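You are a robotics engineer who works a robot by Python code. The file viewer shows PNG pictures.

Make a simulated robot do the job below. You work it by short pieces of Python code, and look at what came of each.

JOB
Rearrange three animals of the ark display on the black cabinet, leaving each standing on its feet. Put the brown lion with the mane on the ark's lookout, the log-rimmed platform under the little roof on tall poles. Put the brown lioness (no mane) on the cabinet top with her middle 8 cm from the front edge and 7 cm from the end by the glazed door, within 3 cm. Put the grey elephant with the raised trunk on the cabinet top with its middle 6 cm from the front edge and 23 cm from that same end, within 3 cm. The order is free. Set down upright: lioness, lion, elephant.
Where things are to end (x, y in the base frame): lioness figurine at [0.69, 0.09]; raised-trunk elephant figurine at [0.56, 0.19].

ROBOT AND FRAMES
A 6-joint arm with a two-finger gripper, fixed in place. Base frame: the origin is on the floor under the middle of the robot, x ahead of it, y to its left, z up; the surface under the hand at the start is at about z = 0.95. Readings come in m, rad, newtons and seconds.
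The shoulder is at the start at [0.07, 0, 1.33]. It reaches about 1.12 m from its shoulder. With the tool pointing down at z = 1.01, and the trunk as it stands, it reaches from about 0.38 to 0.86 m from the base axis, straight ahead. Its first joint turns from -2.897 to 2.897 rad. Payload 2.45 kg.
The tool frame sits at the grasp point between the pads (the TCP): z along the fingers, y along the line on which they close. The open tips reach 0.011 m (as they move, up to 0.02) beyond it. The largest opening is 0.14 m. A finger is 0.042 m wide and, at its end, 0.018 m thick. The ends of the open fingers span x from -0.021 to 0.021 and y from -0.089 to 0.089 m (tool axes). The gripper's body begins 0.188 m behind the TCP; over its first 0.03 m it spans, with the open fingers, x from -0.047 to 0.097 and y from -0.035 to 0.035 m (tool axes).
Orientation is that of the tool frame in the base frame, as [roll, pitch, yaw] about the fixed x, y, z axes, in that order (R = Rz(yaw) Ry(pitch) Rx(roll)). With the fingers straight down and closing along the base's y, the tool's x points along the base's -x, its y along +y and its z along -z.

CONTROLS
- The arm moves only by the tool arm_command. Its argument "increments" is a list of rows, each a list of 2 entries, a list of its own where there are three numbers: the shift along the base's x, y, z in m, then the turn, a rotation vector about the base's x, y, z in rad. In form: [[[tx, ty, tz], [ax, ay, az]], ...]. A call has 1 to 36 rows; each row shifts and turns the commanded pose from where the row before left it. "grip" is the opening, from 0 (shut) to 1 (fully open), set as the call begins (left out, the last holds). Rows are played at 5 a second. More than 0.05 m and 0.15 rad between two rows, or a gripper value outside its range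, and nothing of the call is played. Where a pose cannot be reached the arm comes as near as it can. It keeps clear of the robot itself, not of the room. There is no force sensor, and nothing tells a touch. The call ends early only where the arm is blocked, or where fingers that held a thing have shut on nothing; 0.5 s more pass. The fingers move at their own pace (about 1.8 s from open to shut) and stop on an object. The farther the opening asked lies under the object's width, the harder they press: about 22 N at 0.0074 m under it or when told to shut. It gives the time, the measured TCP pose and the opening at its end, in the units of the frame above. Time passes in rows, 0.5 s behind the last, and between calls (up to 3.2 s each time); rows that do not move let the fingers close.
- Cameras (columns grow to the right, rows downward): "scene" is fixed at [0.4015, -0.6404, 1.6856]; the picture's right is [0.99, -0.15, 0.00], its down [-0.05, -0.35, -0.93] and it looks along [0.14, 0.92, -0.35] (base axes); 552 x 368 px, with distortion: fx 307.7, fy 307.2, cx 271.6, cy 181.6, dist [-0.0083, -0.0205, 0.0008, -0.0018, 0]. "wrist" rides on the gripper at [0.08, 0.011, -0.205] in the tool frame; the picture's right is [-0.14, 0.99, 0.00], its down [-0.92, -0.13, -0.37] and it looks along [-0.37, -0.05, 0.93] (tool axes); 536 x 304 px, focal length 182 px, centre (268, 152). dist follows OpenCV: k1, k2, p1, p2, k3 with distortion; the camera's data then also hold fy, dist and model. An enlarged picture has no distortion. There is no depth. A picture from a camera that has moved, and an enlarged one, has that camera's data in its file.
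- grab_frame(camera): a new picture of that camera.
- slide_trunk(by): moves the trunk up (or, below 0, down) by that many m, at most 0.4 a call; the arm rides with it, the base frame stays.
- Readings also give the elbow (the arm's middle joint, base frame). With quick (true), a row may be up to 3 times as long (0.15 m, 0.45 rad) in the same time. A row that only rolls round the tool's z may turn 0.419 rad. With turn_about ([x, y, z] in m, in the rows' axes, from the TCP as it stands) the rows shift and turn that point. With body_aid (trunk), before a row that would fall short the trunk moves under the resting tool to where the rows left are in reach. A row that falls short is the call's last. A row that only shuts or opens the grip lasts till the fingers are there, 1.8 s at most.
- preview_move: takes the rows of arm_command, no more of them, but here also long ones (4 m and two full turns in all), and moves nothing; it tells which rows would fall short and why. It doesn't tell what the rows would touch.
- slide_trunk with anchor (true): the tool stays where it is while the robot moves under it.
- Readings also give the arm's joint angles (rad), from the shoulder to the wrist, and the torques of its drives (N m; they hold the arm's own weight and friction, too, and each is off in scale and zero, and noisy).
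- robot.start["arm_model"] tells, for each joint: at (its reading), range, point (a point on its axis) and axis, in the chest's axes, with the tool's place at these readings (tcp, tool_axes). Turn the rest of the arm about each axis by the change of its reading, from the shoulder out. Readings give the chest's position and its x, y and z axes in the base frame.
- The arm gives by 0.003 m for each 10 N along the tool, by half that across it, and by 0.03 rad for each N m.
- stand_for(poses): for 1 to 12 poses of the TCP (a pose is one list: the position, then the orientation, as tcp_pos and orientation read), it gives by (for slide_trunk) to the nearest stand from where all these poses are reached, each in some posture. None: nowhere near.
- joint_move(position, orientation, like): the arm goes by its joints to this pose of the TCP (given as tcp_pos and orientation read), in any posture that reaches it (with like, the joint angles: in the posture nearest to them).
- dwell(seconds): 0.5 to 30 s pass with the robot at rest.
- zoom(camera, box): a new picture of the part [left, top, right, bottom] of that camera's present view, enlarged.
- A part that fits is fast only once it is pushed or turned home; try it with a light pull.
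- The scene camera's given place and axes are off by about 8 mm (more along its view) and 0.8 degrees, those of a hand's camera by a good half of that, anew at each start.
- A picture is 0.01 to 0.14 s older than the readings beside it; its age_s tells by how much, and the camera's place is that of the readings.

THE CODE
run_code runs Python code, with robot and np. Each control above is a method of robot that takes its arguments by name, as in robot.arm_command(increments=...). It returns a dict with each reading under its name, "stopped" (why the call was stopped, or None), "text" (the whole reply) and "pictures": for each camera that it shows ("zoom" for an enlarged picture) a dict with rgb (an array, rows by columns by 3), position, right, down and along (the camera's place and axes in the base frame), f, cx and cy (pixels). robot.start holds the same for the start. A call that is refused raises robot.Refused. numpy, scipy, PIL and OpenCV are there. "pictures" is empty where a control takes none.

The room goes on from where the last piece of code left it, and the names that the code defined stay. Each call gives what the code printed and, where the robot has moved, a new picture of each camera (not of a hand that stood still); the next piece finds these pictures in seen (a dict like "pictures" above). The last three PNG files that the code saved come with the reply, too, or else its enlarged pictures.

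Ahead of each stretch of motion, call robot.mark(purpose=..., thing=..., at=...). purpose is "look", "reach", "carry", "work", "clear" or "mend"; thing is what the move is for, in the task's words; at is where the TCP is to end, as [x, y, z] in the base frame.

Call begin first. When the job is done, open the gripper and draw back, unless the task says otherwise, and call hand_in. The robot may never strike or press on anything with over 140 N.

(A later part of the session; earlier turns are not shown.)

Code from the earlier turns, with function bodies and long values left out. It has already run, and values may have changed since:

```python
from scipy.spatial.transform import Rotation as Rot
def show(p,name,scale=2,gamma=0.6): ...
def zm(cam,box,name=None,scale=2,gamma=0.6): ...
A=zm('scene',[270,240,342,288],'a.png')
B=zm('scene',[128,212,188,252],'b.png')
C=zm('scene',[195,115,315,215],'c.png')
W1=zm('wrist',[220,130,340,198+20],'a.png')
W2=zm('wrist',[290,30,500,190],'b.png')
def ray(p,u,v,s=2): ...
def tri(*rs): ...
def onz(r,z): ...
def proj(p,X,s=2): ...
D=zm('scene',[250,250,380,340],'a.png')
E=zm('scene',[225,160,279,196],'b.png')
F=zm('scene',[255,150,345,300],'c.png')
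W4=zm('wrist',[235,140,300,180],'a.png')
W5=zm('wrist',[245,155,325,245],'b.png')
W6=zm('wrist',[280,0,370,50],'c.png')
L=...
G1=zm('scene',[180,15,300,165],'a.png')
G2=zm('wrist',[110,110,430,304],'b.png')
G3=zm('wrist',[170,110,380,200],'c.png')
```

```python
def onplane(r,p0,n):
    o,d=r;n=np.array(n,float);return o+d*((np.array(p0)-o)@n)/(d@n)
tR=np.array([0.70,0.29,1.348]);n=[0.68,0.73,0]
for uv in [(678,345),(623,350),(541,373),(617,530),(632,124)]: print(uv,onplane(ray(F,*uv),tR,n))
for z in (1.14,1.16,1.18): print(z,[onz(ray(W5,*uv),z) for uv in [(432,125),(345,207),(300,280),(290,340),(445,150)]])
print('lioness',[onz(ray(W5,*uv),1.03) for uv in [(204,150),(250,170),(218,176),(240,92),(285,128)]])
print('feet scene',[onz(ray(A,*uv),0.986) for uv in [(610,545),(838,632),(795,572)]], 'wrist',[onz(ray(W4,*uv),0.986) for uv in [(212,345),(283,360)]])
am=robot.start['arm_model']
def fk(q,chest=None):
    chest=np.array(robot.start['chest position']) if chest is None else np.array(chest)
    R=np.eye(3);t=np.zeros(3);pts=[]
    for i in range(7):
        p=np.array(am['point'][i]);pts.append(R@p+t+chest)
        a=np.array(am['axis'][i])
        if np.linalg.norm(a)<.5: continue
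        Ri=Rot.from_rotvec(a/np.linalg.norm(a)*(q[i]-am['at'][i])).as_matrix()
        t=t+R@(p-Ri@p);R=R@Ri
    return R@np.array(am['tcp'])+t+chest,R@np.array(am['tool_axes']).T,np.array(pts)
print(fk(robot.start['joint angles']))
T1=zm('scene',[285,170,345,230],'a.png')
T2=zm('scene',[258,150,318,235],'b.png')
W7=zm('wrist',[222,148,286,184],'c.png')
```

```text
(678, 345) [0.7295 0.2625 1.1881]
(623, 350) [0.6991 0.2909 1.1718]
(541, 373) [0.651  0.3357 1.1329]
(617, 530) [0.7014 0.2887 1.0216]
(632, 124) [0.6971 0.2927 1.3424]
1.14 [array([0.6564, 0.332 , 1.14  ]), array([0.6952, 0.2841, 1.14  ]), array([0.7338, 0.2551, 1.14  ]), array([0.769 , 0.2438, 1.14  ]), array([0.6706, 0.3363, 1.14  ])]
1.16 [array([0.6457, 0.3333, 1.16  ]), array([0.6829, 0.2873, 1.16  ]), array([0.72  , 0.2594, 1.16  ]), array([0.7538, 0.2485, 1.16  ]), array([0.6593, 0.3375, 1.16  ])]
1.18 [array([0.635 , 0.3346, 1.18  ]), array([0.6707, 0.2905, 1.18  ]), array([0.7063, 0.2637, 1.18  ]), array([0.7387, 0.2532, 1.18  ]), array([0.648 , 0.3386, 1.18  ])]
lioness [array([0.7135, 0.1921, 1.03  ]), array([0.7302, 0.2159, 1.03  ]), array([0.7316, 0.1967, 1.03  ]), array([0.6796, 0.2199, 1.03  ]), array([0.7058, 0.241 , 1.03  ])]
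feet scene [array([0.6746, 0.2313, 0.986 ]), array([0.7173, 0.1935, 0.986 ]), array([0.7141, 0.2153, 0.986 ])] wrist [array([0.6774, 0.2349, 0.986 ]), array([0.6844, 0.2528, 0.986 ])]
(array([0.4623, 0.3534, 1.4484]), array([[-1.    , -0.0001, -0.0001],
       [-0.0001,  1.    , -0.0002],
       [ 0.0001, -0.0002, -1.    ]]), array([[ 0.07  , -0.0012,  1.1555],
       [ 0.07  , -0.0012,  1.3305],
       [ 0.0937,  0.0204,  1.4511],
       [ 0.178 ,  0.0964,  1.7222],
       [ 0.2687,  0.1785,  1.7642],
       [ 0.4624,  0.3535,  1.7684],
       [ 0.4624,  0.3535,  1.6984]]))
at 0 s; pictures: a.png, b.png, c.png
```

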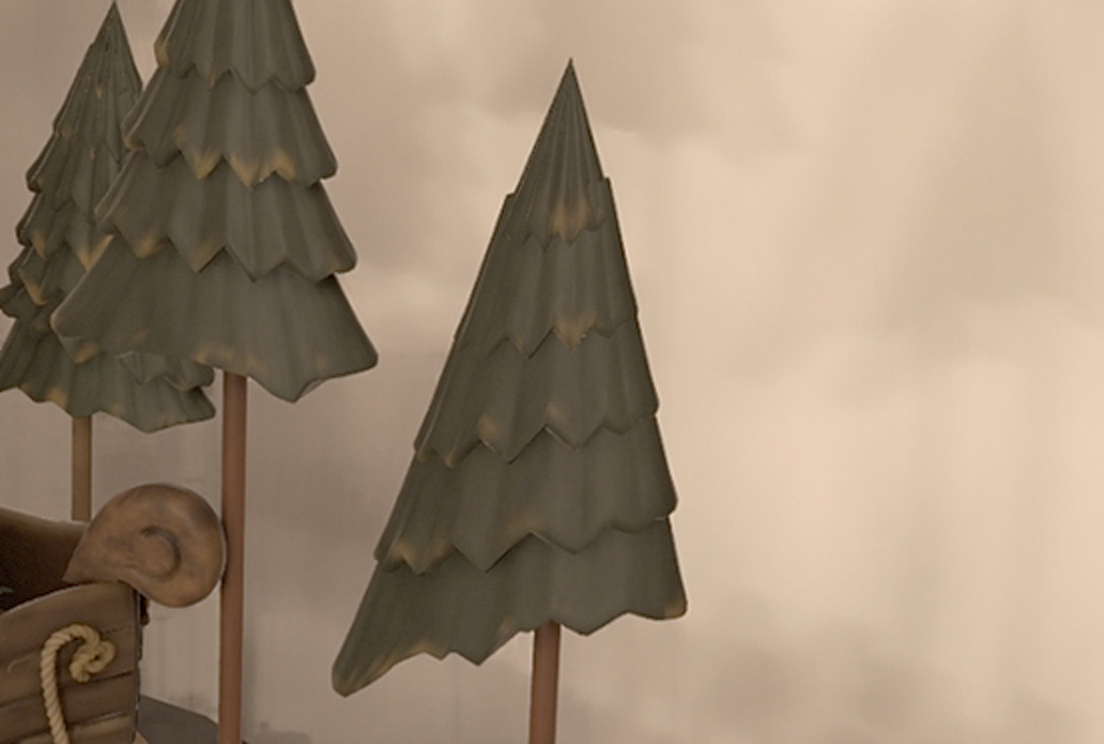

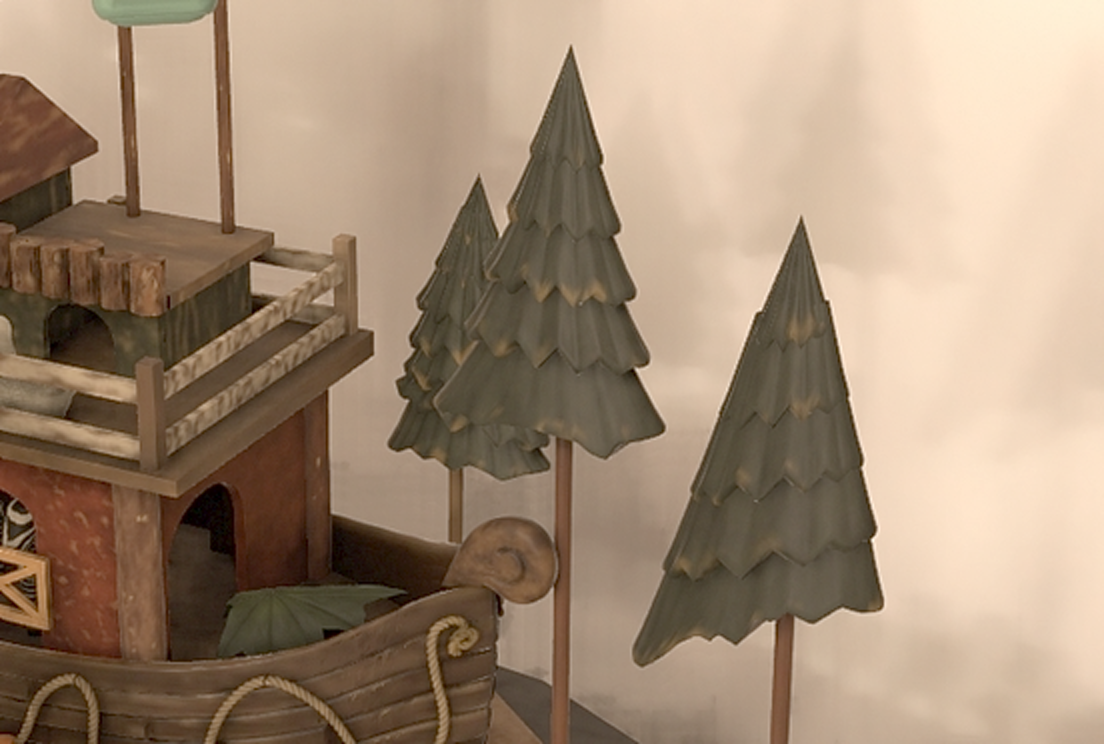

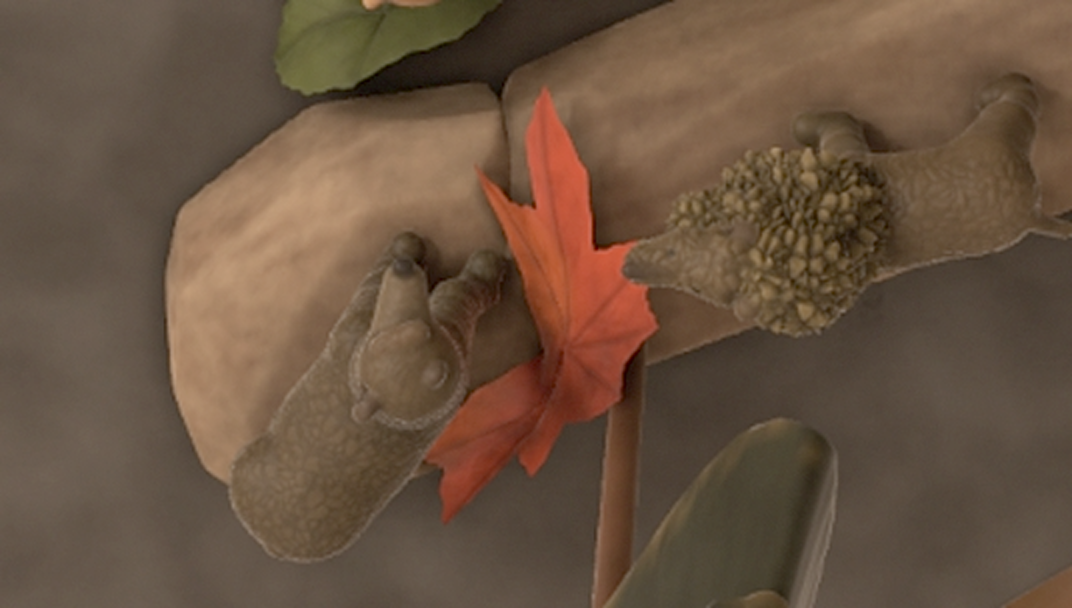

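```python
def Rof(o): return Rot.from_euler('xyz',o).as_matrix()
st=robot.start
p0=np.array(st['tcp_pos']);R0=Rof(st['orientation'])
for nm,uvs in dict(Lout=[(255,155),(215,260),(170,380),(130,500),(85,605)],Lin=[(300,170),(285,260),(255,380),(230,500),(205,605)],Rout=[(790,75),(835,200),(885,340),(935,480),(985,605)],Rin=[(745,100),(760,200),(780,340),(800,480),(820,605)]).items():
    print(nm,[np.round(R0.T@(onplane(ray(G2,*uv),p0+R0[:,0]*0.015,R0[:,0])-p0),3)[1:] for uv in uvs])
for uv in [(375,278),(392,313),(430,295),(402,248),(618,285),(618,343),(472,228),(600,228),(615,100),(500,340),(524,352),(570,352)]:
    print(uv,np.round(R0.T@(onplane(ray(G1,*uv),p0,R0[:,1])-p0),3))
print('tip',[np.round(R0.T@(onplane(ray(G1,*uv),p0-0.08*R0[:,1],R0[:,1])-p0),4) for uv in [(530,668),(600,668),(565,684)]])
```

```text
Lout [array([-0.095, -0.025]), array([-0.074, -0.092]), array([-0.061, -0.13 ]), array([-0.054, -0.152]), array([-0.05 , -0.165])]
Lin [array([-0.072, -0.044]), array([-0.055, -0.096]), array([-0.045, -0.132]), array([-0.039, -0.154]), array([-0.036, -0.166])]
Rout [array([ 0.091, -0.015]), array([ 0.066, -0.098]), array([ 0.053, -0.138]), array([ 0.047, -0.16 ]), array([ 0.044, -0.172])]
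Rin [array([ 0.07 , -0.033]), array([ 0.051, -0.095]), array([ 0.039, -0.136]), array([ 0.033, -0.158]), array([ 0.029, -0.171])]
(375, 278) [ 0.11   0.    -0.223]
(392, 313) [ 0.102  0.    -0.203]
(430, 295) [ 0.078  0.    -0.213]
(402, 248) [ 0.093  0.    -0.24 ]
(618, 285) [-0.038  0.    -0.218]
(618, 343) [-0.037  0.    -0.184]
(472, 228) [ 0.05   0.    -0.251]
(600, 228) [-0.027  0.    -0.251]
(615, 100) [-0.038  0.    -0.322]
(500, 340) [ 0.037  0.    -0.187]
(524, 352) [ 0.022  0.    -0.179]
(570, 352) [-0.006  0.    -0.179]
tip [array([ 0.0298, -0.08  ,  0.0028]), array([-0.0135, -0.08  ,  0.0046]), array([ 0.0086, -0.08  ,  0.0139])]
at 0 s; pictures: none, as the robot has not moved
```

```python
from scipy.spatial.transform import Slerp
from scipy.interpolate import CubicSpline, PchipInterpolator
def Rt(yaw,pitch=0,roll=0):
    # yaw: heading of tool x (deg); pitch>0: gripper body leans away from tool x; roll>0: body leans to +tool y
    c,s=np.cos(np.radians(yaw)),np.sin(np.radians(yaw))
    x=np.array([c,s,0]);z=np.array([0,0,-1.]);y=np.cross(z,x)
    return np.stack([x,y,z],1)@Rot.from_euler('X',roll,degrees=True).as_matrix()@Rot.from_euler('Y',pitch,degrees=True).as_matrix()
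def seg(a,b,n=25): return np.linspace(np.array(a,float),np.array(b,float),n)
def cone(apex,a,b,th):
    a=np.array(a);b=np.array(b);c=(a+b)/2;u=(b-a)/2;v=np.cross(u,[0,0,1]);v=v/np.linalg.norm(v)*th
    return np.vstack([seg(apex,c+u*np.cos(t)+v*np.sin(t),40) for t in np.linspace(0,2*np.pi,40)])
def pole(x,y,z0,z1,r=0.003): return np.vstack([seg([x+r*np.cos(t),y+r*np.sin(t),z0],[x+r*np.cos(t),y+r*np.sin(t),z1],50) for t in np.linspace(0,6.28,8)])
def ball(c,r):
    g=np.random.RandomState(0).randn(200,3);return np.array(c)+g/np.linalg.norm(g,axis=1)[:,None]*r
OB={'treeR':cone([0.703,0.29,1.35],[0.651,0.338,1.13],[0.736,0.26,1.185],0.014),'poleR':pole(0.703,0.29,0.95,1.18),
'treeM':cone([0.64,0.417,1.383],[0.59,0.463,1.195],[0.677,0.378,1.21],0.018),'poleM':pole(0.642,0.415,0.98,1.21),'scroll':ball([0.616,0.42,1.142],0.024),
'roof':np.vstack([seg(a,b) for a,b in [([.502,.531,1.418],[.424,.588,1.418]),([.502,.531,1.418],[.54,.583,1.418]),([.502,.531,1.418],[.485,.585,1.455]),([.424,.588,1.418],[.485,.585,1.455]),([.424,.588,1.418],[.465,.64,1.418])]]),
'rail':np.vstack([seg([.46,.42,1.245],[.2,.62,1.245],60),seg([.46,.42,1.245],[.57,.565,1.245],40),seg([.465,.41,1.2],[.2,.612,1.2],60)]),
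'hull':np.vstack([seg([.6,.425,1.13],[.5,.41,1.1]),seg([.5,.41,1.1],[.42,.425,1.095]),seg([.42,.425,1.095],[.2,.6,1.095],60)])}
def boxd(P,lo,hi):
    q=np.maximum(np.array(lo)-P,P-np.array(hi));return np.linalg.norm(np.maximum(q,0),axis=1)+np.minimum(q.max(1),0)
def gdist(P,p,R,w):
    Q=(P-p)@R;out={}
    f=np.clip((Q[:,2]+0.19)/0.19,0,1.1);yc=0.024+(w/2+0.010-0.024)*f
    Qf=np.stack([Q[:,0],np.abs(Q[:,1])-yc,Q[:,2]],1)
    out['pad']=boxd(Qf,[-.021,-.010,-.018],[.021,.010,.02]).min()
    out['fing']=boxd(Qf,[-.016,-.010,-.19],[.016,.013,-.01]).min()
    out['body']=boxd(Q,[-.047,-.037,-.25],[.04,.037,-.18]).min()
    out['cam']=boxd(Q,[.03,-.012,-.245],[.103,.034,-.195]).min()
    out['wrist']=boxd(Q,[-.045,-.05,-.365],[.045,.05,-.25]).min()
    return out
def clear(path,w,obs=None,top=4):
    res={}
    for i,(p,R) in enumerate(path):
        wi=w[i] if hasattr(w,'__len__') else w
        for k,P in (obs or OB).items():
            for g,d in gdist(P,p,R,wi).items():
                if d<res.get((k,g),(9,))[0]: res[(k,g)]=(round(float(d),4),i)
    return sorted([(v,k) for k,v in res.items()])[:top]
def plan(wps,n=None,v=0.035,wv=0.11,ease=True):
    P=np.array([w[0] for w in wps],float);Rs=Rot.from_matrix([w[1] for w in wps])
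    dl=np.maximum(np.linalg.norm(np.diff(P,axis=0),axis=1)/v,(Rs[1:]*Rs[:-1].inv()).magnitude()/wv)+1e-6
    t=np.r_[0,np.cumsum(dl)]
    if n is None: n=max(2,int(np.ceil(t[-1]*1.25)))
    u=np.linspace(0,1,n+1)[1:]
    if ease: u=0.45*u+0.55*(3*u**2-2*u**3)
    tt=np.clip(u*t[-1],0,t[-1])
    Pp=PchipInterpolator(t,P)(tt)
    return list(zip(Pp,Slerp(t,Rs)(tt).as_matrix()))
def rows(path,start):
    out=[];p,R=start
    for q,S in path:
        out.append([(q-p).tolist(),Rot.from_matrix(S@R.T).as_rotvec().tolist()]);p,R=q,S
    return out
cur=(p0,R0)
def go(path,grip=None,extra=0):
    global cur,last
    r=rows(path,cur)+[[[0,0,0],[0,0,0]]]*extra
    kw={} if grip is None else dict(grip=float(grip/0.14))
    last=robot.arm_command(increments=r,**kw)
    if path: cur=path[-1]
    print(last['text']);print('err',np.array(last['tcp_pos'])-cur[0],Rot.from_matrix(Rof(last['orientation'])@cur[1].T).as_rotvec(),last['stopped'])
    return last
g1=np.array([0.702,0.219,1.028])
for pt in (0,15,20,25,30):
    print(pt,clear([(g1,Rt(137,pt))],0.055))
R1=Rt(137,25)
pre1=g1-R1[:,2]*0.07+np.array([-0.007,-0.007,0])
path=plan([cur,([0.62,0.19,1.24],Rt(150,17)),(pre1,R1)])
print(len(path),pre1,clear(path,np.maximum(0.06,0.14-0.012*np.arange(len(path)))))
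print(robot.preview_move(increments=rows(path+plan([(pre1,R1),(g1,R1)]),cur))['text'])
```

```text
0 [((-0.0018, 0), ('treeR', 'wrist')), ((0.0049, 0), ('treeR', 'fing')), ((0.006, 0), ('treeR', 'body')), ((0.0094, 0), ('treeR', 'cam'))]
15 [((0.0109, 0), ('treeR', 'cam')), ((0.0196, 0), ('poleR', 'pad')), ((0.0233, 0), ('treeR', 'body')), ((0.0303, 0), ('treeR', 'fing'))]
20 [((0.0131, 0), ('treeR', 'cam')), ((0.0185, 0), ('poleR', 'pad')), ((0.0332, 0), ('poleR', 'fing')), ((0.0364, 0), ('treeR', 'body'))]
25 [((0.0176, 0), ('poleR', 'pad')), ((0.0196, 0), ('treeR', 'cam')), ((0.0345, 0), ('poleR', 'fing')), ((0.0502, 0), ('treeR', 'body'))]
30 [((0.0169, 0), ('poleR', 'pad')), ((0.0331, 0), ('treeR', 'cam')), ((0.0359, 0), ('poleR', 'fing')), ((0.0635, 0), ('treeR', 'body'))]
18 [0.7166 0.1918 1.0914] [((0.0308, 14), ('treeR', 'fing')), ((0.0324, 14), ('treeR', 'pad')), ((0.0398, 14), ('poleR', 'pad')), ((0.0485, 13), ('poleR', 'fing'))]
every row is in reach
at 0 s; pictures: scene, wrist
```

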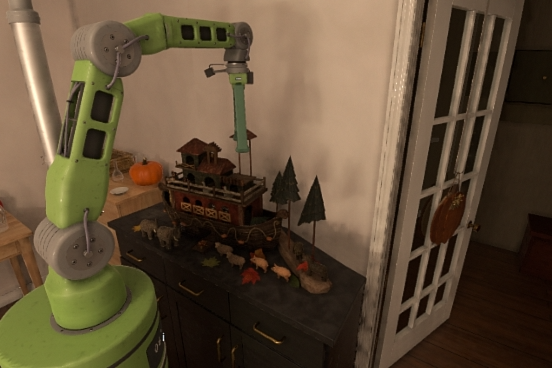

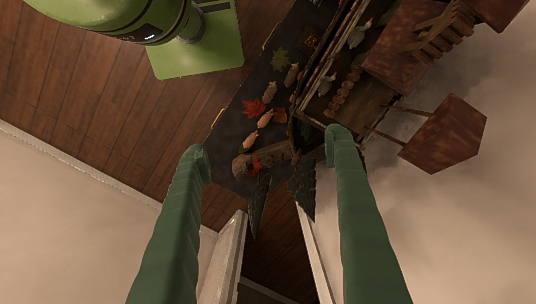

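```python
print('jamb',onz(ray(W5,225,370),0.0))
robot.mark(purpose='reach',thing='lioness',at=g1.tolist())
go(path,grip=0.06)
X1=zm('wrist',[0,0,536,304],'a.png')
X2=zm('wrist',[200,90,340,190],'b.png')
X3=zm('scene',[270,215,370,295],'c.png')
```

```text
jamb [ 1.6759 -0.1444  0.    ]
clock: 4.2
tcp_pos: [0.7152, 0.1889, 1.0931]
orientation: [-3.141, -0.436, 2.393]
grip_width: 0.0599
joint angles: [-0.129, 1.066, 0.0, 0.904, 0.332, 1.468, 0.794]
joint torques: [-0.73, -34.29, 0.97, -7.19, 0.38, 0.66, -0.09]
elbow: [0.4509, 0.0504, 1.4976]
joints allow a turn about the tool's z of: [2.094, -3.665]
trunk travel left (down, up): [-0.14, 0.09]
chest position: [0.0397, -0.0011, 1.3305]
chest axes: [[1.0, 0.0, 0.0003], [0.0, 1.0, -0.0001], [-0.0003, 0.0001, 1.0]]
err [-0.0014 -0.0029  0.0017] [-0.0006  0.0001  0.0021] None
at 4 s; pictures: scene, wrist, a.png, b.png, c.png
```

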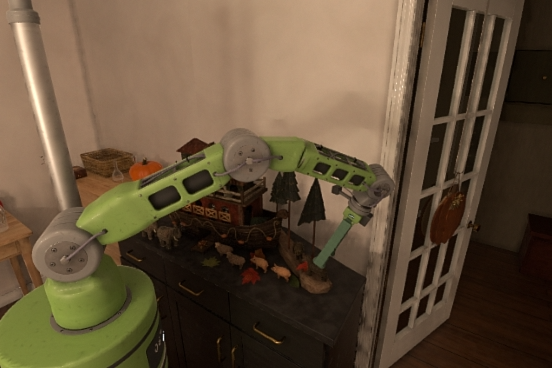

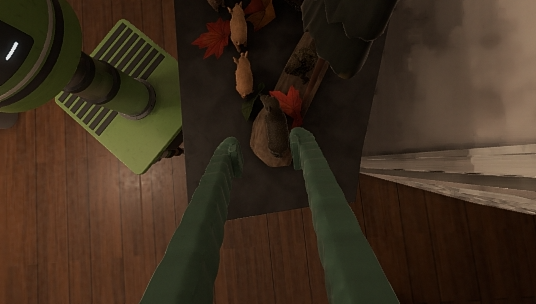

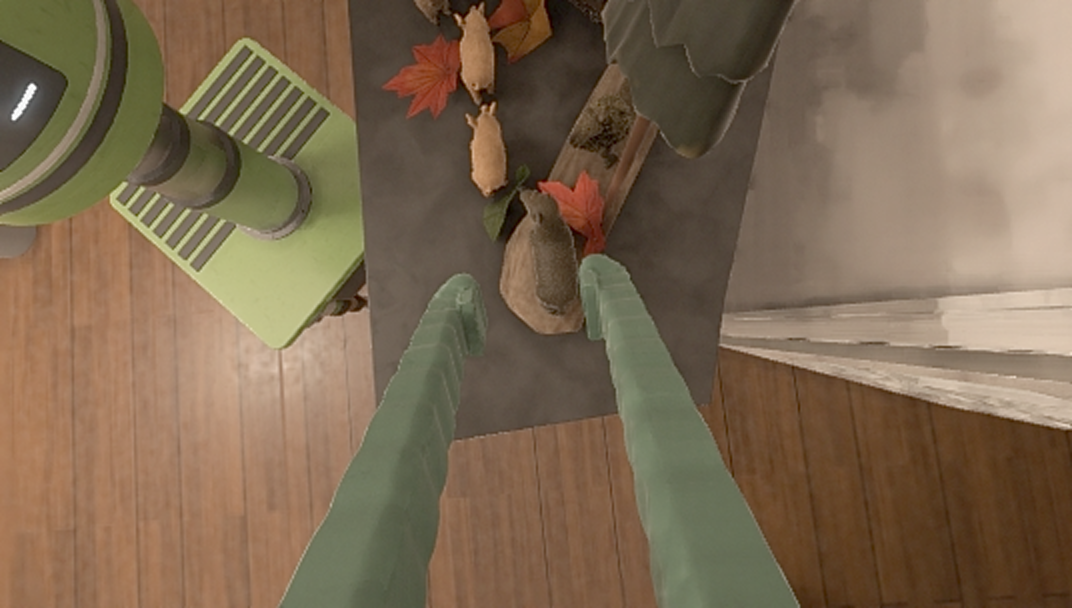

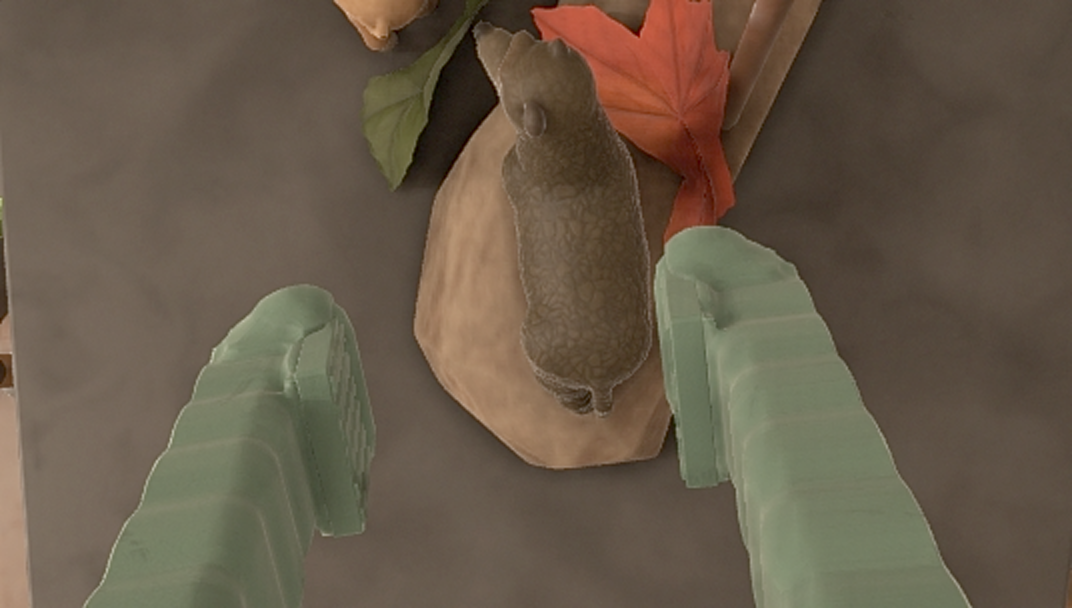

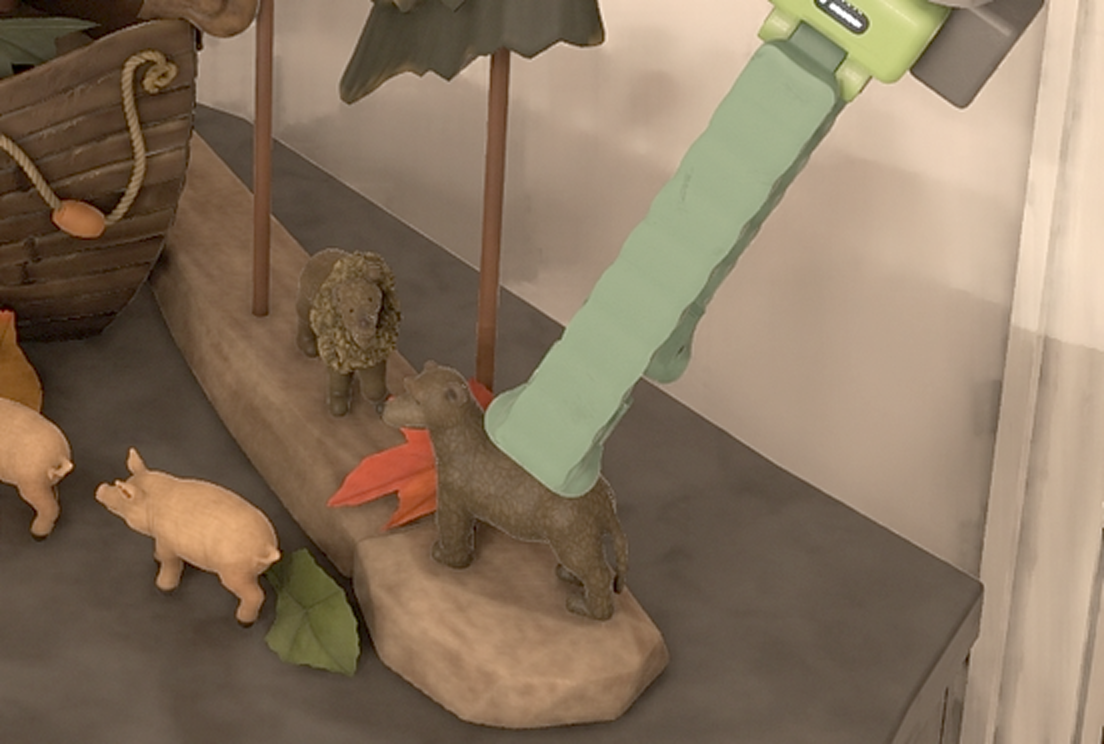

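```python
pose1=(np.array(last['tcp_pos']),Rof(last['orientation']))
print(fk(last['joint angles'],last['chest position'])[0])
X4=zm('wrist',[265,35,345,105],'a.png')
X5=zm('wrist',[180,0,320,125],'b.png')
X6=zm('scene',[215,120,275,160],'c.png')
print({a:b for a,b in X4.items() if a!='rgb'})
print(pose1[1].T@(X4['position']-pose1[0]),R0.T@(W1['position']-p0))
```

```text
[0.717  0.1875 1.0943]
{'position': array([0.7346, 0.1873, 1.3132]), 'right': array([ 0.7637,  0.6428, -0.0592]), 'down': array([ 0.6405, -0.7659, -0.0548]), 'along': array([-0.0805,  0.004 , -0.9968]), 'f': 788.8, 'cx': 107.3, 'cy': 508.1, 'age_s': 0.035}
[ 0.0791  0.0119 -0.206 ] [ 0.081   0.0098 -0.2051]
at 4 s; pictures: a.png, b.png, c.png
```

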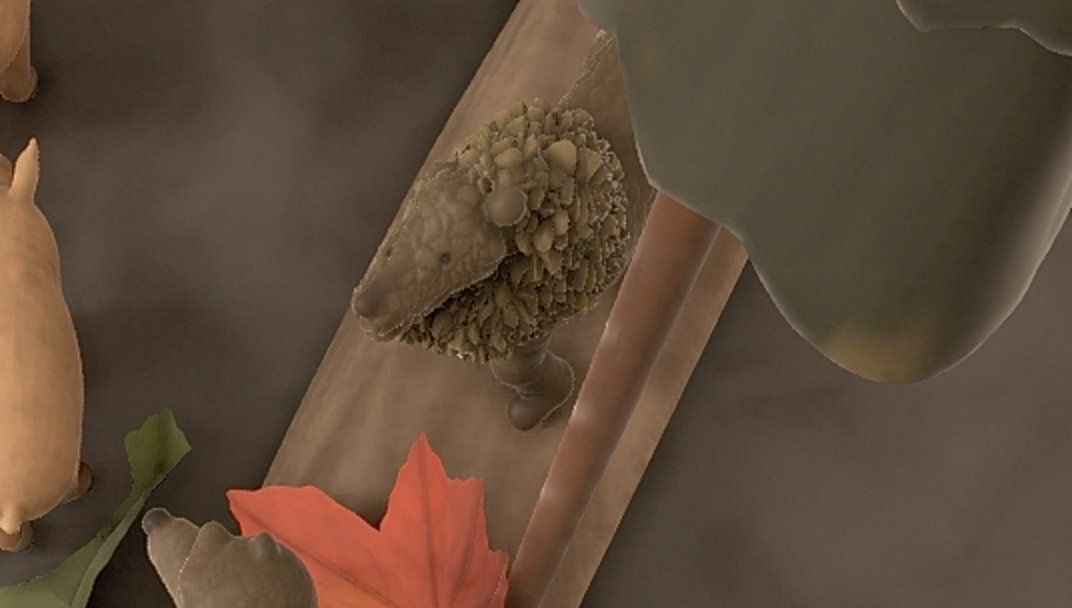

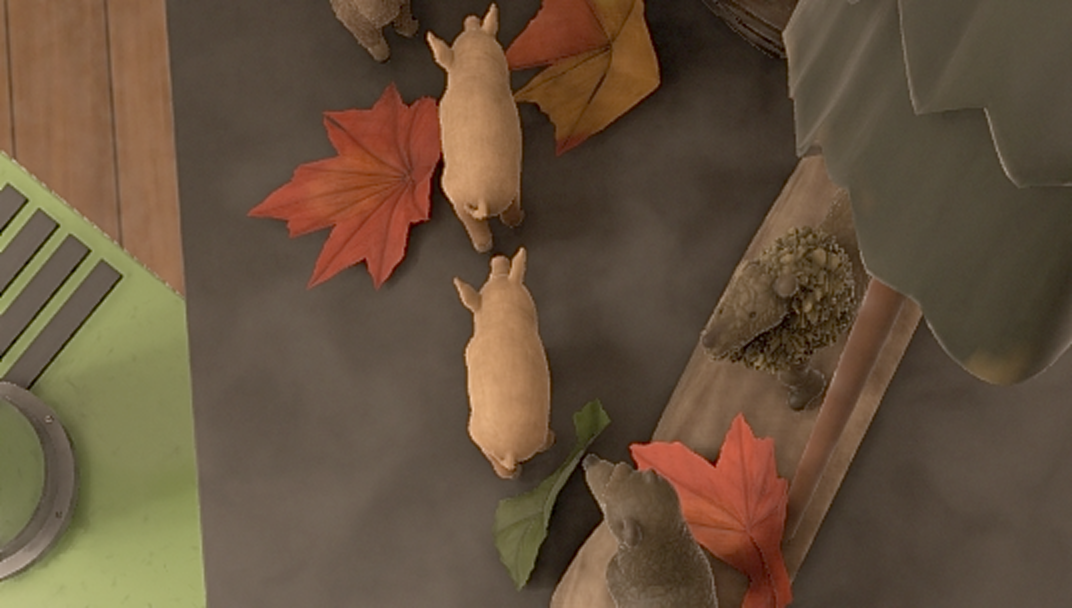

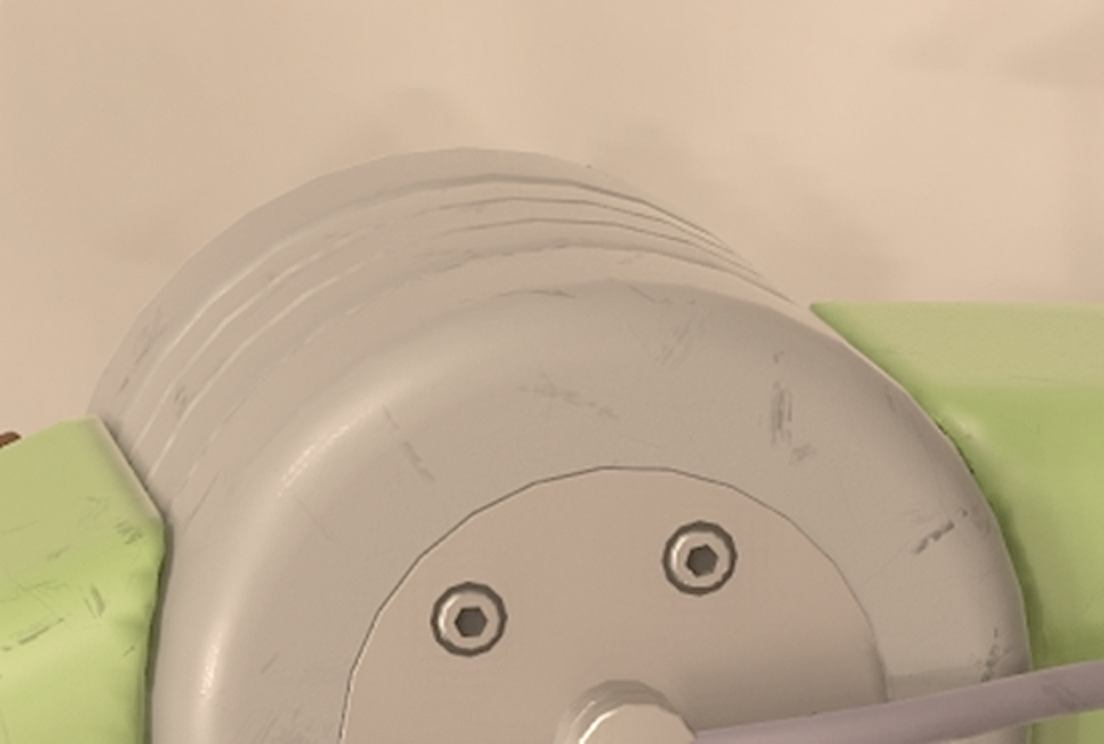

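```python
from scipy.optimize import least_squares
OBS={'lioness nose':[(A,484,296),(W4,211,364),(X4,156,520)],'lion nose':[(A,457,157),(W4,418,358),(X4,366,303)],
'lion eyeL':[(A,467,116),(X4,445,258)],'lion eyeR':[(A,437,133),(X4,388,253)],'leaf tip':[(A,398,457),(W4,339,198),(X4,227,491)],
'pig tail':[(A,314,538),(W4,181,124),(X5,508,470)],'pig ear':[(A,74,364),(W1,386,36),(X5,523,249)],'gleaf':[(A,440,738),(X2,393,190)],
'm1':[(F,264,666),(X5,248,214),(G3,365,28)],'m2':[(D,48,284),(X5,308,288),(G3,397,115)],'m3':[(D,100,248),(X5,377,289),(G3,438,112)],
'cab back':[(D,970,230),(X1,709,403)],
'poleL':[(E,310,302),(W2,487,287)],'poleR':[(E,531,341),(W2,425,369)],'treeR tip':[(T1,571,59),(W5,329,577)],'treeM tip':[(T2,571,46),(W5,736,459)],
'beak':[(C,306,536),(W2,313,160)],'tuskL':[(B,1003,467),(W6,455,85)],'tuskR':[(B,917,521),(W6,365,14)],'treeM base':[(A,286,138),(W4,872,132)]}
def camR(p): return np.stack([p['right'],p['down'],p['along']],1)
def isscene(p): return np.linalg.norm(p['position']-A['position'])<1e-3
def vkey(p): return tuple(np.round(p['position'],4))
Rct=R0.T@camR(W1); Rct=Rot.from_matrix([Rct,pose1[1].T@camR(X4)]).mean().as_matrix(); pct=np.array([0.080,0.011,-0.2052])
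def toolpose(p):
    R=camR(p)@Rct.T;return p['position']-R@pct,R
CAL=dict(s=np.zeros(6),w=np.zeros(6),v={})
def cal(p,c=None):
    c=c or CAL;q=dict(p);R=camR(p)
    e=c['s'] if isscene(p) else c['w']+c['v'].get(vkey(p),0)
    q['position']=p['position']+R@e[:3];R=R@Rot.from_rotvec(e[3:]).as_matrix()
    q['right'],q['down'],q['along']=R.T;return q
# gripper features: (picture,u,v,wrist picture giving the pose,name,y)
GF=[(G1,544,318,W1,'logo',-0.035),(X3,840,12,X4,'logo',-0.035),(G1,565,668,W1,'tipo',-0.083),(X3,541,452,X4,'tip6',-0.043)]
SYM=[((X2,365,532),(X2,686,487)),((G3,208,452),(G3,803,370)),((X2,300,286),(X2,708,227))]
def BA():
    names=list(OBS);vs=sorted({vkey(o[0]) for n in names for o in OBS[n] if not isscene(o[0])});gn=sorted({g[4] for g in GF})
    X0=np.array([tri(*[ray(*o) for o in OBS[n]])[0] for n in names])
    gz=np.array([-0.2 if g=='logo' else 0.005 for g in gn])
    def un(x):
        c=dict(s=x[:6],w=x[6:12],v={k:x[12+6*i:18+6*i] for i,k in enumerate(vs)});j=12+6*len(vs)
        return c,x[j:j+len(gn)],x[j+len(gn):].reshape(-1,3)
    def f(x):
        c,g,X=un(x);r=[c['s']/[.006,.006,.01,.01,.01,.01],c['w']/[.003,.003,.005,.006,.006,.006]]+[v/[.0007,.0007,.0007,.002,.002,.002] for v in c['v'].values()]
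        r.append((g-gz)/0.008)
        cc={}
        def C_(p):
            if id(p) not in cc: cc[id(p)]=cal(p,c)
            return cc[id(p)]
        for n,P in zip(names,X):
            for p,u,v in OBS[n]: r.append((proj(C_(p),P)-[u,v])/2.5)
        for p,u,v,wp,n,y in GF:
            t,R=toolpose(wp);r.append((proj(C_(p),t+R@[0,y,g[gn.index(n)]])-[u,v])/4)
        for a,b in SYM:
            t,R=toolpose(a[0]);ys=[(R.T@(onplane(ray(C_(o[0]),*o[1:]),t,R[:,2])-t)) for o in (a,b)]
            r.append([(ys[0][1]+ys[1][1])/0.001,(ys[0][0]-ys[1][0])/0.001])
        return np.concatenate(r)
    s=least_squares(f,np.r_[np.zeros(12+6*len(vs)),gz,X0.ravel()],loss='soft_l1',x_scale=0.003)
    c,g,X=un(s.x);CAL.update(c);print('scene',c['s'],'wrist',c['w'],dict(zip(gn,g)),s.cost)
    for n,P in zip(names,X): print(n,P,[round(float(np.linalg.norm(proj(cal(p),P)-[u,v])),1) for p,u,v in OBS[n]])
    return dict(zip(names,X))
PT=BA()
def cr(p,u,v): return ray(cal(p),u,v)
print('lioness sides',[onz(cr(X2,*uv),1.03) for uv in [(505,170),(633,165),(518,260),(648,255),(523,340),(651,335),(595,390)]])
print('lioness sides',[onz(cr(W7,*uv),1.03) for uv in [(232,475),(350,545),(300,375),(410,470)]])
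```

```text
scene [ 0.0048 -0.0005  0.0001  0.0005  0.0017  0.0101] wrist [ 0.0032 -0.0014  0.0056  0.0039  0.0032  0.0087] {'logo': np.float64(-0.202234141308833), 'tip6': np.float64(0.009714370543673495), 'tipo': np.float64(0.0011854483718932586)} 53.6136558332739
lioness nose [0.6519 0.2521 1.0429] [1.7, 2.1, 0.8]
lion nose [0.6572 0.3022 1.0469] [2.2, 3.2, 0.7]
lion eyeL [0.6635 0.3153 1.0495] [0.2, 0.2]
lion eyeR [0.655  0.3107 1.0484] [1.0, 0.6]
leaf tip [0.6394 0.2815 0.978 ] [1.0, 0.6, 1.3]
pig tail [0.6108 0.2455 0.985 ] [0.7, 1.5, 4.1]
pig ear [0.565  0.3098 0.9936] [0.3, 0.9, 0.7]
gleaf [0.6339 0.2138 0.9506] [0.3, 0.5]
m1 [0.4375 0.2656 0.9515] [0.5, 0.2, 0.2]
m2 [0.4799 0.2574 0.9512] [1.6, 1.4, 41.6]
m3 [0.504  0.2758 0.9519] [1.6, 2.8, 42.4]
cab back [0.8929 0.2253 0.9495] [0.0, 0.1]
poleL [0.4667 0.606  1.2492] [0.1, 0.4]
poleR [0.5098 0.5737 1.2492] [0.0, 0.1]
treeR tip [0.7054 0.2926 1.3422] [1.0, 1.1]
treeM tip [0.643  0.4214 1.377 ] [0.1, 0.0]
beak [0.3869 0.5147 1.2337] [0.8, 0.8]
tuskL [0.2074 0.5452 1.0044] [0.6, 0.5]
tuskR [0.1904 0.5243 1.0044] [0.2, 0.2]
treeM base [0.6417 0.4209 0.9778] [0.5, 0.5]
lioness sides [array([0.6755, 0.2307, 1.03  ]), array([0.7001, 0.252 , 1.03  ]), array([0.6929, 0.2149, 1.03  ]), array([0.7176, 0.2365, 1.03  ]), array([0.7068, 0.2   , 1.03  ]), array([0.7309, 0.2213, 1.03  ]), array([0.7289, 0.2017, 1.03  ])]
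lioness sides [array([0.7034, 0.2006, 1.03  ]), array([0.7255, 0.2238, 1.03  ]), array([0.6805, 0.2212, 1.03  ]), array([0.7082, 0.2413, 1.03  ])]
at 4 s; pictures: none, as the robot has not moved
```

```python
OBS['m2']=OBS['m2'][:2];OBS['m3']=OBS['m3'][:2]+[(G3,397,115)]
PT=BA()
def T(*o):
    x,e=tri(*[cr(*a) for a in o]);return x,np.round(max(e),4)
print('leaf back',T((A,765,350),(W4,248,592)),T((A,765,350),(W4,232,537)),T((W4,328,552),(X2,735,205)),T((A,638,246),(X4,423,432)))
print('lioness sides',[onz(cr(X2,*uv),1.022) for uv in [(569,168),(583,258),(587,338),(595,390)]])
n1=[0.70,0.71,0];c1=[0.704,0.226,1.02]
print('profile',[onplane(cr(A,*uv),c1,n1) for uv in [(730,355),(715,440),(700,510),(600,225)]])
print('FL foot',T((A,580,533),(W4,212,345)),'lion FL toe',T((A,480,280),(X4,525,412)),'lion FR',T((A,415,297),(W4,580,236)))
print('treeR front',T((T1,342,690),(W5,432,125)),'treeR right',T((T1,680,612),(X4,890,375)),'pole R',T((A,657,250),(X4,540,545)))
print('treeM right',T((T1,372,362),(W5,560,240)),T((T1,372,362),(W5,553,205)),T((T1,292,400),(W5,556,185)),'scroll',T((T1,160,548),(W4,975,280)))
```

```text
scene [ 0.0043 -0.0008 -0.0005  0.0005  0.0022  0.0102] wrist [ 0.0033 -0.0012  0.0052  0.0039  0.0029  0.0088] {'logo': np.float64(-0.20252586840079823), 'tip6': np.float64(0.00959940216613471), 'tipo': np.float64(0.0008597121780307825)} 14.893345217633135
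lioness nose [0.652 0.252 1.043] [1.6, 2.3, 0.7]
lion nose [0.6572 0.3021 1.047 ] [2.2, 2.9, 0.6]
lion eyeL [0.6635 0.3152 1.0496] [0.1, 0.1]
lion eyeR [0.6551 0.3106 1.0486] [0.9, 0.6]
leaf tip [0.6394 0.2814 0.9781] [1.1, 0.4, 1.2]
pig tail [0.6108 0.2454 0.9851] [0.6, 1.7, 4.3]
pig ear [0.565  0.3097 0.9938] [0.3, 0.6, 0.7]
gleaf [0.6339 0.2136 0.9508] [0.3, 0.4]
m1 [0.4374 0.2655 0.9518] [0.4, 0.2, 0.4]
m2 [0.4794 0.2568 0.9515] [0.7, 0.6]
m3 [0.5042 0.2751 0.9526] [1.2, 1.9, 3.0]
cab back [0.8931 0.2252 0.9496] [0.0, 0.0]
poleL [0.4668 0.6062 1.2495] [0.1, 0.4]
poleR [0.5099 0.5739 1.2494] [0.0, 0.1]
treeR tip [0.7055 0.2926 1.3425] [1.0, 1.2]
treeM tip [0.6431 0.4214 1.3773] [0.0, 0.0]
beak [0.387  0.5149 1.2339] [0.7, 0.7]
tuskL [0.2074 0.5455 1.0045] [0.7, 0.6]
tuskR [0.1903 0.5246 1.0045] [0.1, 0.1]
treeM base [0.6418 0.4209 0.9779] [0.4, 0.4]
leaf back (array([0.7212, 0.2459, 1.0257]), np.float64(0.0034)) (array([0.7142, 0.244 , 1.0235]), np.float64(0.0038)) (array([0.7259, 0.2654, 1.0086]), np.float64(0.0001)) (array([0.6874, 0.2868, 1.0364]), np.float64(0.0125))
lioness sides [array([0.6866, 0.2426, 1.022 ]), array([0.7046, 0.2266, 1.022 ]), array([0.7187, 0.211 , 1.022 ]), array([0.7288, 0.2019, 1.022 ])]
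profile [array([0.7032, 0.2268, 1.0379]), array([0.7013, 0.2286, 1.0135]), array([0.6993, 0.2307, 0.9928]), array([0.6786, 0.251 , 1.0595])]
FL foot (array([0.6741, 0.2413, 0.9817]), np.float64(0.0003)) lion FL toe (array([0.6763, 0.3325, 0.9869]), np.float64(0.0038)) lion FR (array([0.6586, 0.3421, 0.9796]), np.float64(0.0001))
treeR front (array([0.6575, 0.3368, 1.1302]), np.float64(0.0001)) treeR right (array([0.7345, 0.262 , 1.1878]), np.float64(0.0002)) pole R (array([0.7052, 0.2968, 1.0197]), np.float64(0.0021))
treeM right (array([0.6762, 0.387 , 1.213 ]), np.float64(0.0012)) (array([0.6699, 0.3863, 1.2093]), np.float64(0.0085)) (array([0.6536, 0.3884, 1.2028]), np.float64(0.0009)) scroll (array([0.6178, 0.4262, 1.1353]), np.float64(0.002))
at 4 s; pictures: none, as the robot has not moved
```

```python
X7=zm('wrist',[255,80,325,140],'a.png')
print('centre',T((W4,358,437),(X2,680,117)))
for a in [(232,537),(248,592),(328,552),(440,418),(420,338)]:
    print(a,[T((W4,*a),(A,*b)) for b in [(638,246),(765,350),(497,278)]])
    print('   ',[T((W4,*a),b) for b in [(X4,423,432),(X2,730,55),(X2,735,205)]])
show(W7,'b.png');show(A,'c.png')
```

```text
centre (array([0.698 , 0.2775, 1.    ]), np.float64(0.0001))
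(232, 537) [(array([0.6903, 0.2506, 1.0545]), np.float64(0.0029)), (array([0.7142, 0.244 , 1.0235]), np.float64(0.0038)), (array([0.6709, 0.2513, 1.0573]), np.float64(0.0189))]
    [(array([0.6823, 0.2653, 1.0901]), np.float64(0.0105)), (array([0.6972, 0.2636, 1.0684]), np.float64(0.0147)), (array([0.7191, 0.2525, 1.0219]), np.float64(0.0118))]
(248, 592) [(array([0.6967, 0.2523, 1.0568]), np.float64(0.0098)), (array([0.7212, 0.2459, 1.0257]), np.float64(0.0034)), (array([0.6768, 0.2527, 1.0603]), np.float64(0.0256))]
    [(array([0.6875, 0.265 , 1.1011]), np.float64(0.0058)), (array([0.702 , 0.2634, 1.0803]), np.float64(0.0095)), (array([0.7231, 0.2529, 1.0375]), np.float64(0.0064))]
(328, 552) [(array([0.7001, 0.2709, 1.042 ]), np.float64(0.0068)), (array([0.7252, 0.2654, 1.0094]), np.float64(0.0001)), (array([0.6799, 0.2711, 1.0456]), np.float64(0.0231))]
    [(array([0.6865, 0.2773, 1.0819]), np.float64(0.0001)), (array([0.7025, 0.2761, 1.0573]), np.float64(0.004)), (array([0.7259, 0.2654, 1.0086]), np.float64(0.0001))]
(440, 418) [(array([0.6971, 0.3009, 1.0139]), np.float64(0.0073)), (array([0.7226, 0.2968, 0.9793]), np.float64(0.0151)), (array([0.677 , 0.3013, 1.0165]), np.float64(0.0097))]
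    [(array([0.6777, 0.3   , 1.032 ]), np.float64(0.0039)), (array([0.6971, 0.3   , 0.9982]), np.float64(0.0007)), (array([0.7259, 0.2887, 0.9315]), np.float64(0.0046))]
(420, 338) [(array([0.6867, 0.2986, 1.0116]), np.float64(0.0178)), (array([0.7112, 0.2941, 0.9775]), np.float64(0.0262)), (array([0.6674, 0.2996, 1.0129]), np.float64(0.0007))]
    [(array([0.6694, 0.3018, 1.0113]), np.float64(0.0032)), (array([0.6896, 0.3017, 0.9751]), np.float64(0.0085)), (array([0.7202, 0.2899, 0.8988]), np.float64(0.0037))]
at 4 s; pictures: a.png, b.png, c.png
```

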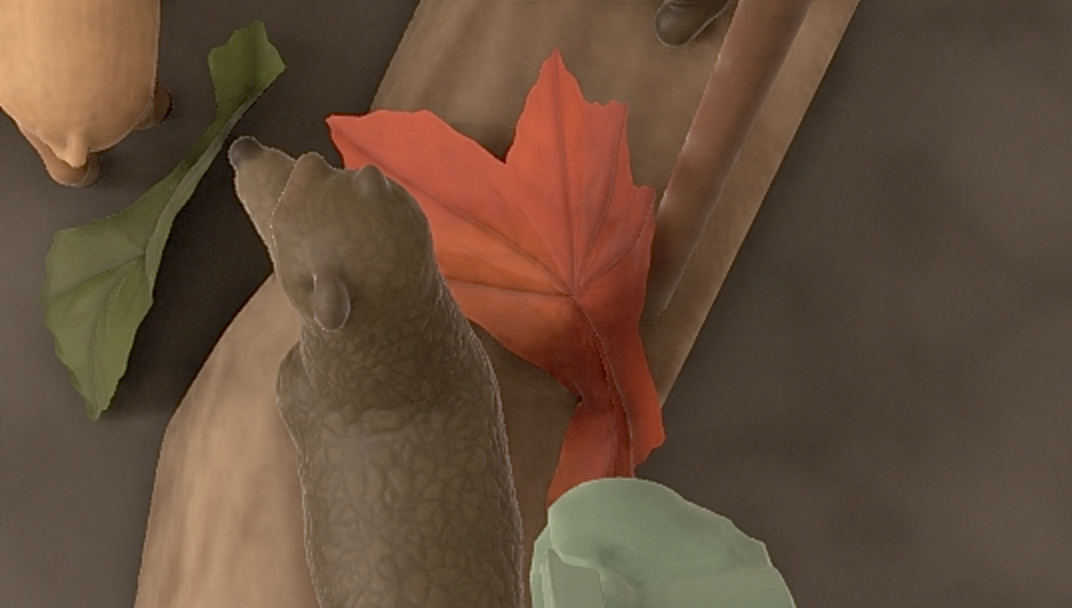

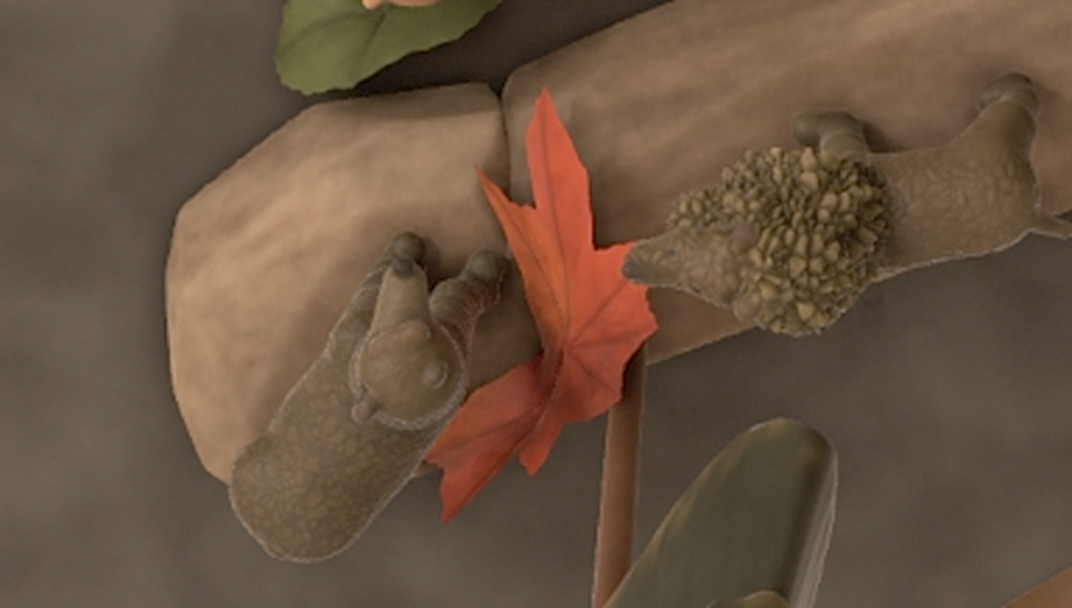

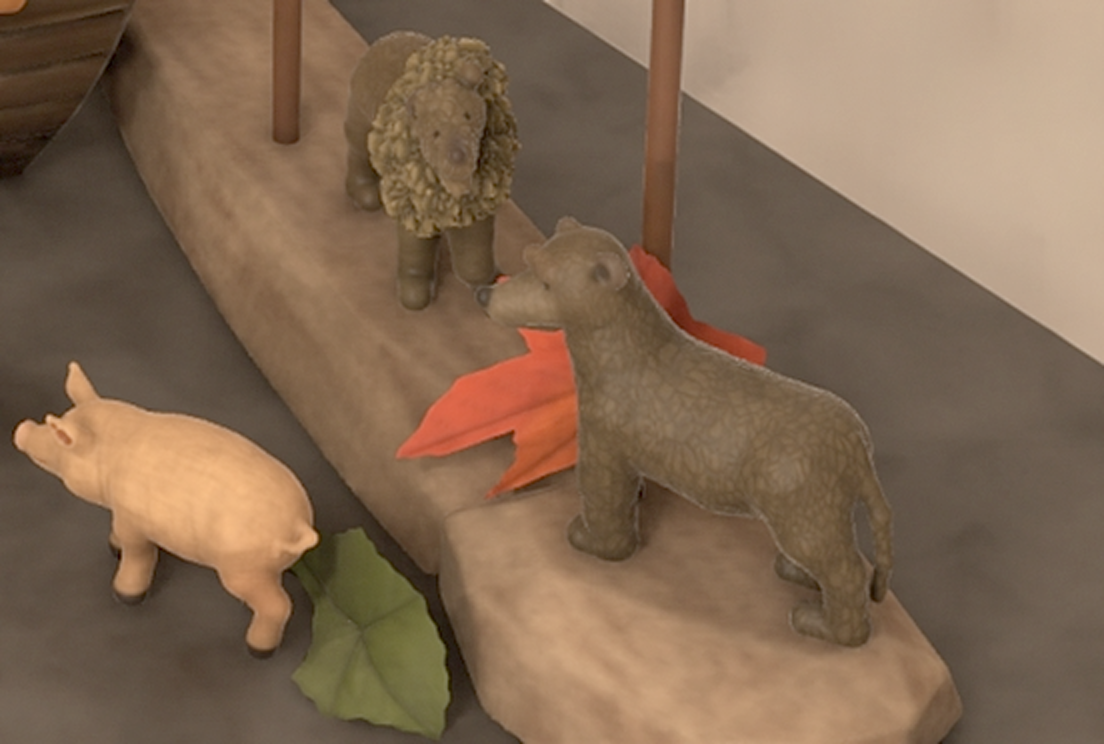

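```python
OB.update({'treeR':cone([0.7055,0.2926,1.345],[0.654,0.34,1.127],[0.738,0.259,1.183],0.014),'poleR':pole(0.7055,0.2935,0.95,1.18,0.0045),
'treeM':cone([0.643,0.4214,1.378],[0.592,0.467,1.192],[0.680,0.382,1.205],0.02),'poleM':pole(0.642,0.421,0.98,1.21,0.0045),'scroll':ball([0.618,0.426,1.135],0.025)})
def sync(wp=None):
    global cur
    wp=wp or robot.grab_frame(camera='wrist')['pictures']['wrist']
    m=(np.array(last['tcp_pos'])+toolpose(wp)[0])/2
    print('sync',m-cur[0]);cur=(m,cur[1])
sync(X4)
R1=Rt(135.5,25);g1=np.array([0.7065,0.2240,1.027])
path=plan([cur,(g1-R1[:,2]*0.04,R1),(g1,R1)],n=7)
print(clear(path,0.055))
robot.mark(purpose='reach',thing='lioness',at=g1.tolist())
go(path,grip=0.052)
Y1=zm('wrist',[200,90,340,190],'a.png')
Y2=zm('scene',[270,235,360,300],'b.png')
Y3=zm('wrist',[230,0,400,130],'c.png')
```

```text
sync [-0.0007 -0.003   0.0018]
[((0.0156, 6), ('treeR', 'cam')), ((0.0176, 6), ('poleR', 'pad')), ((0.0347, 6), ('poleR', 'fing')), ((0.048, 6), ('treeR', 'body'))]
clock: 6.1
tcp_pos: [0.7073, 0.2267, 1.0257]
orientation: [3.141, -0.435, 2.364]
grip_width: 0.0522
joint angles: [-0.176, 1.129, 0.0, 0.963, 0.363, 1.33, 0.815]
joint torques: [-0.87, -34.63, 0.52, -7.43, 0.42, 0.66, -0.09]
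elbow: [0.4581, 0.0703, 1.4723]
joints allow a turn about the tool's z of: [2.094, -3.84]
trunk travel left (down, up): [-0.14, 0.09]
chest position: [0.0401, -0.0013, 1.3305]
chest axes: [[1.0, 0.0, -0.0001], [0.0, 1.0, 0.0001], [0.0001, -0.0001, 1.0]]
err [ 0.0008  0.0027 -0.0013] [-0.0006 -0.0013 -0.0012] None
at 6 s; pictures: scene, wrist, a.png, b.png, c.png
```

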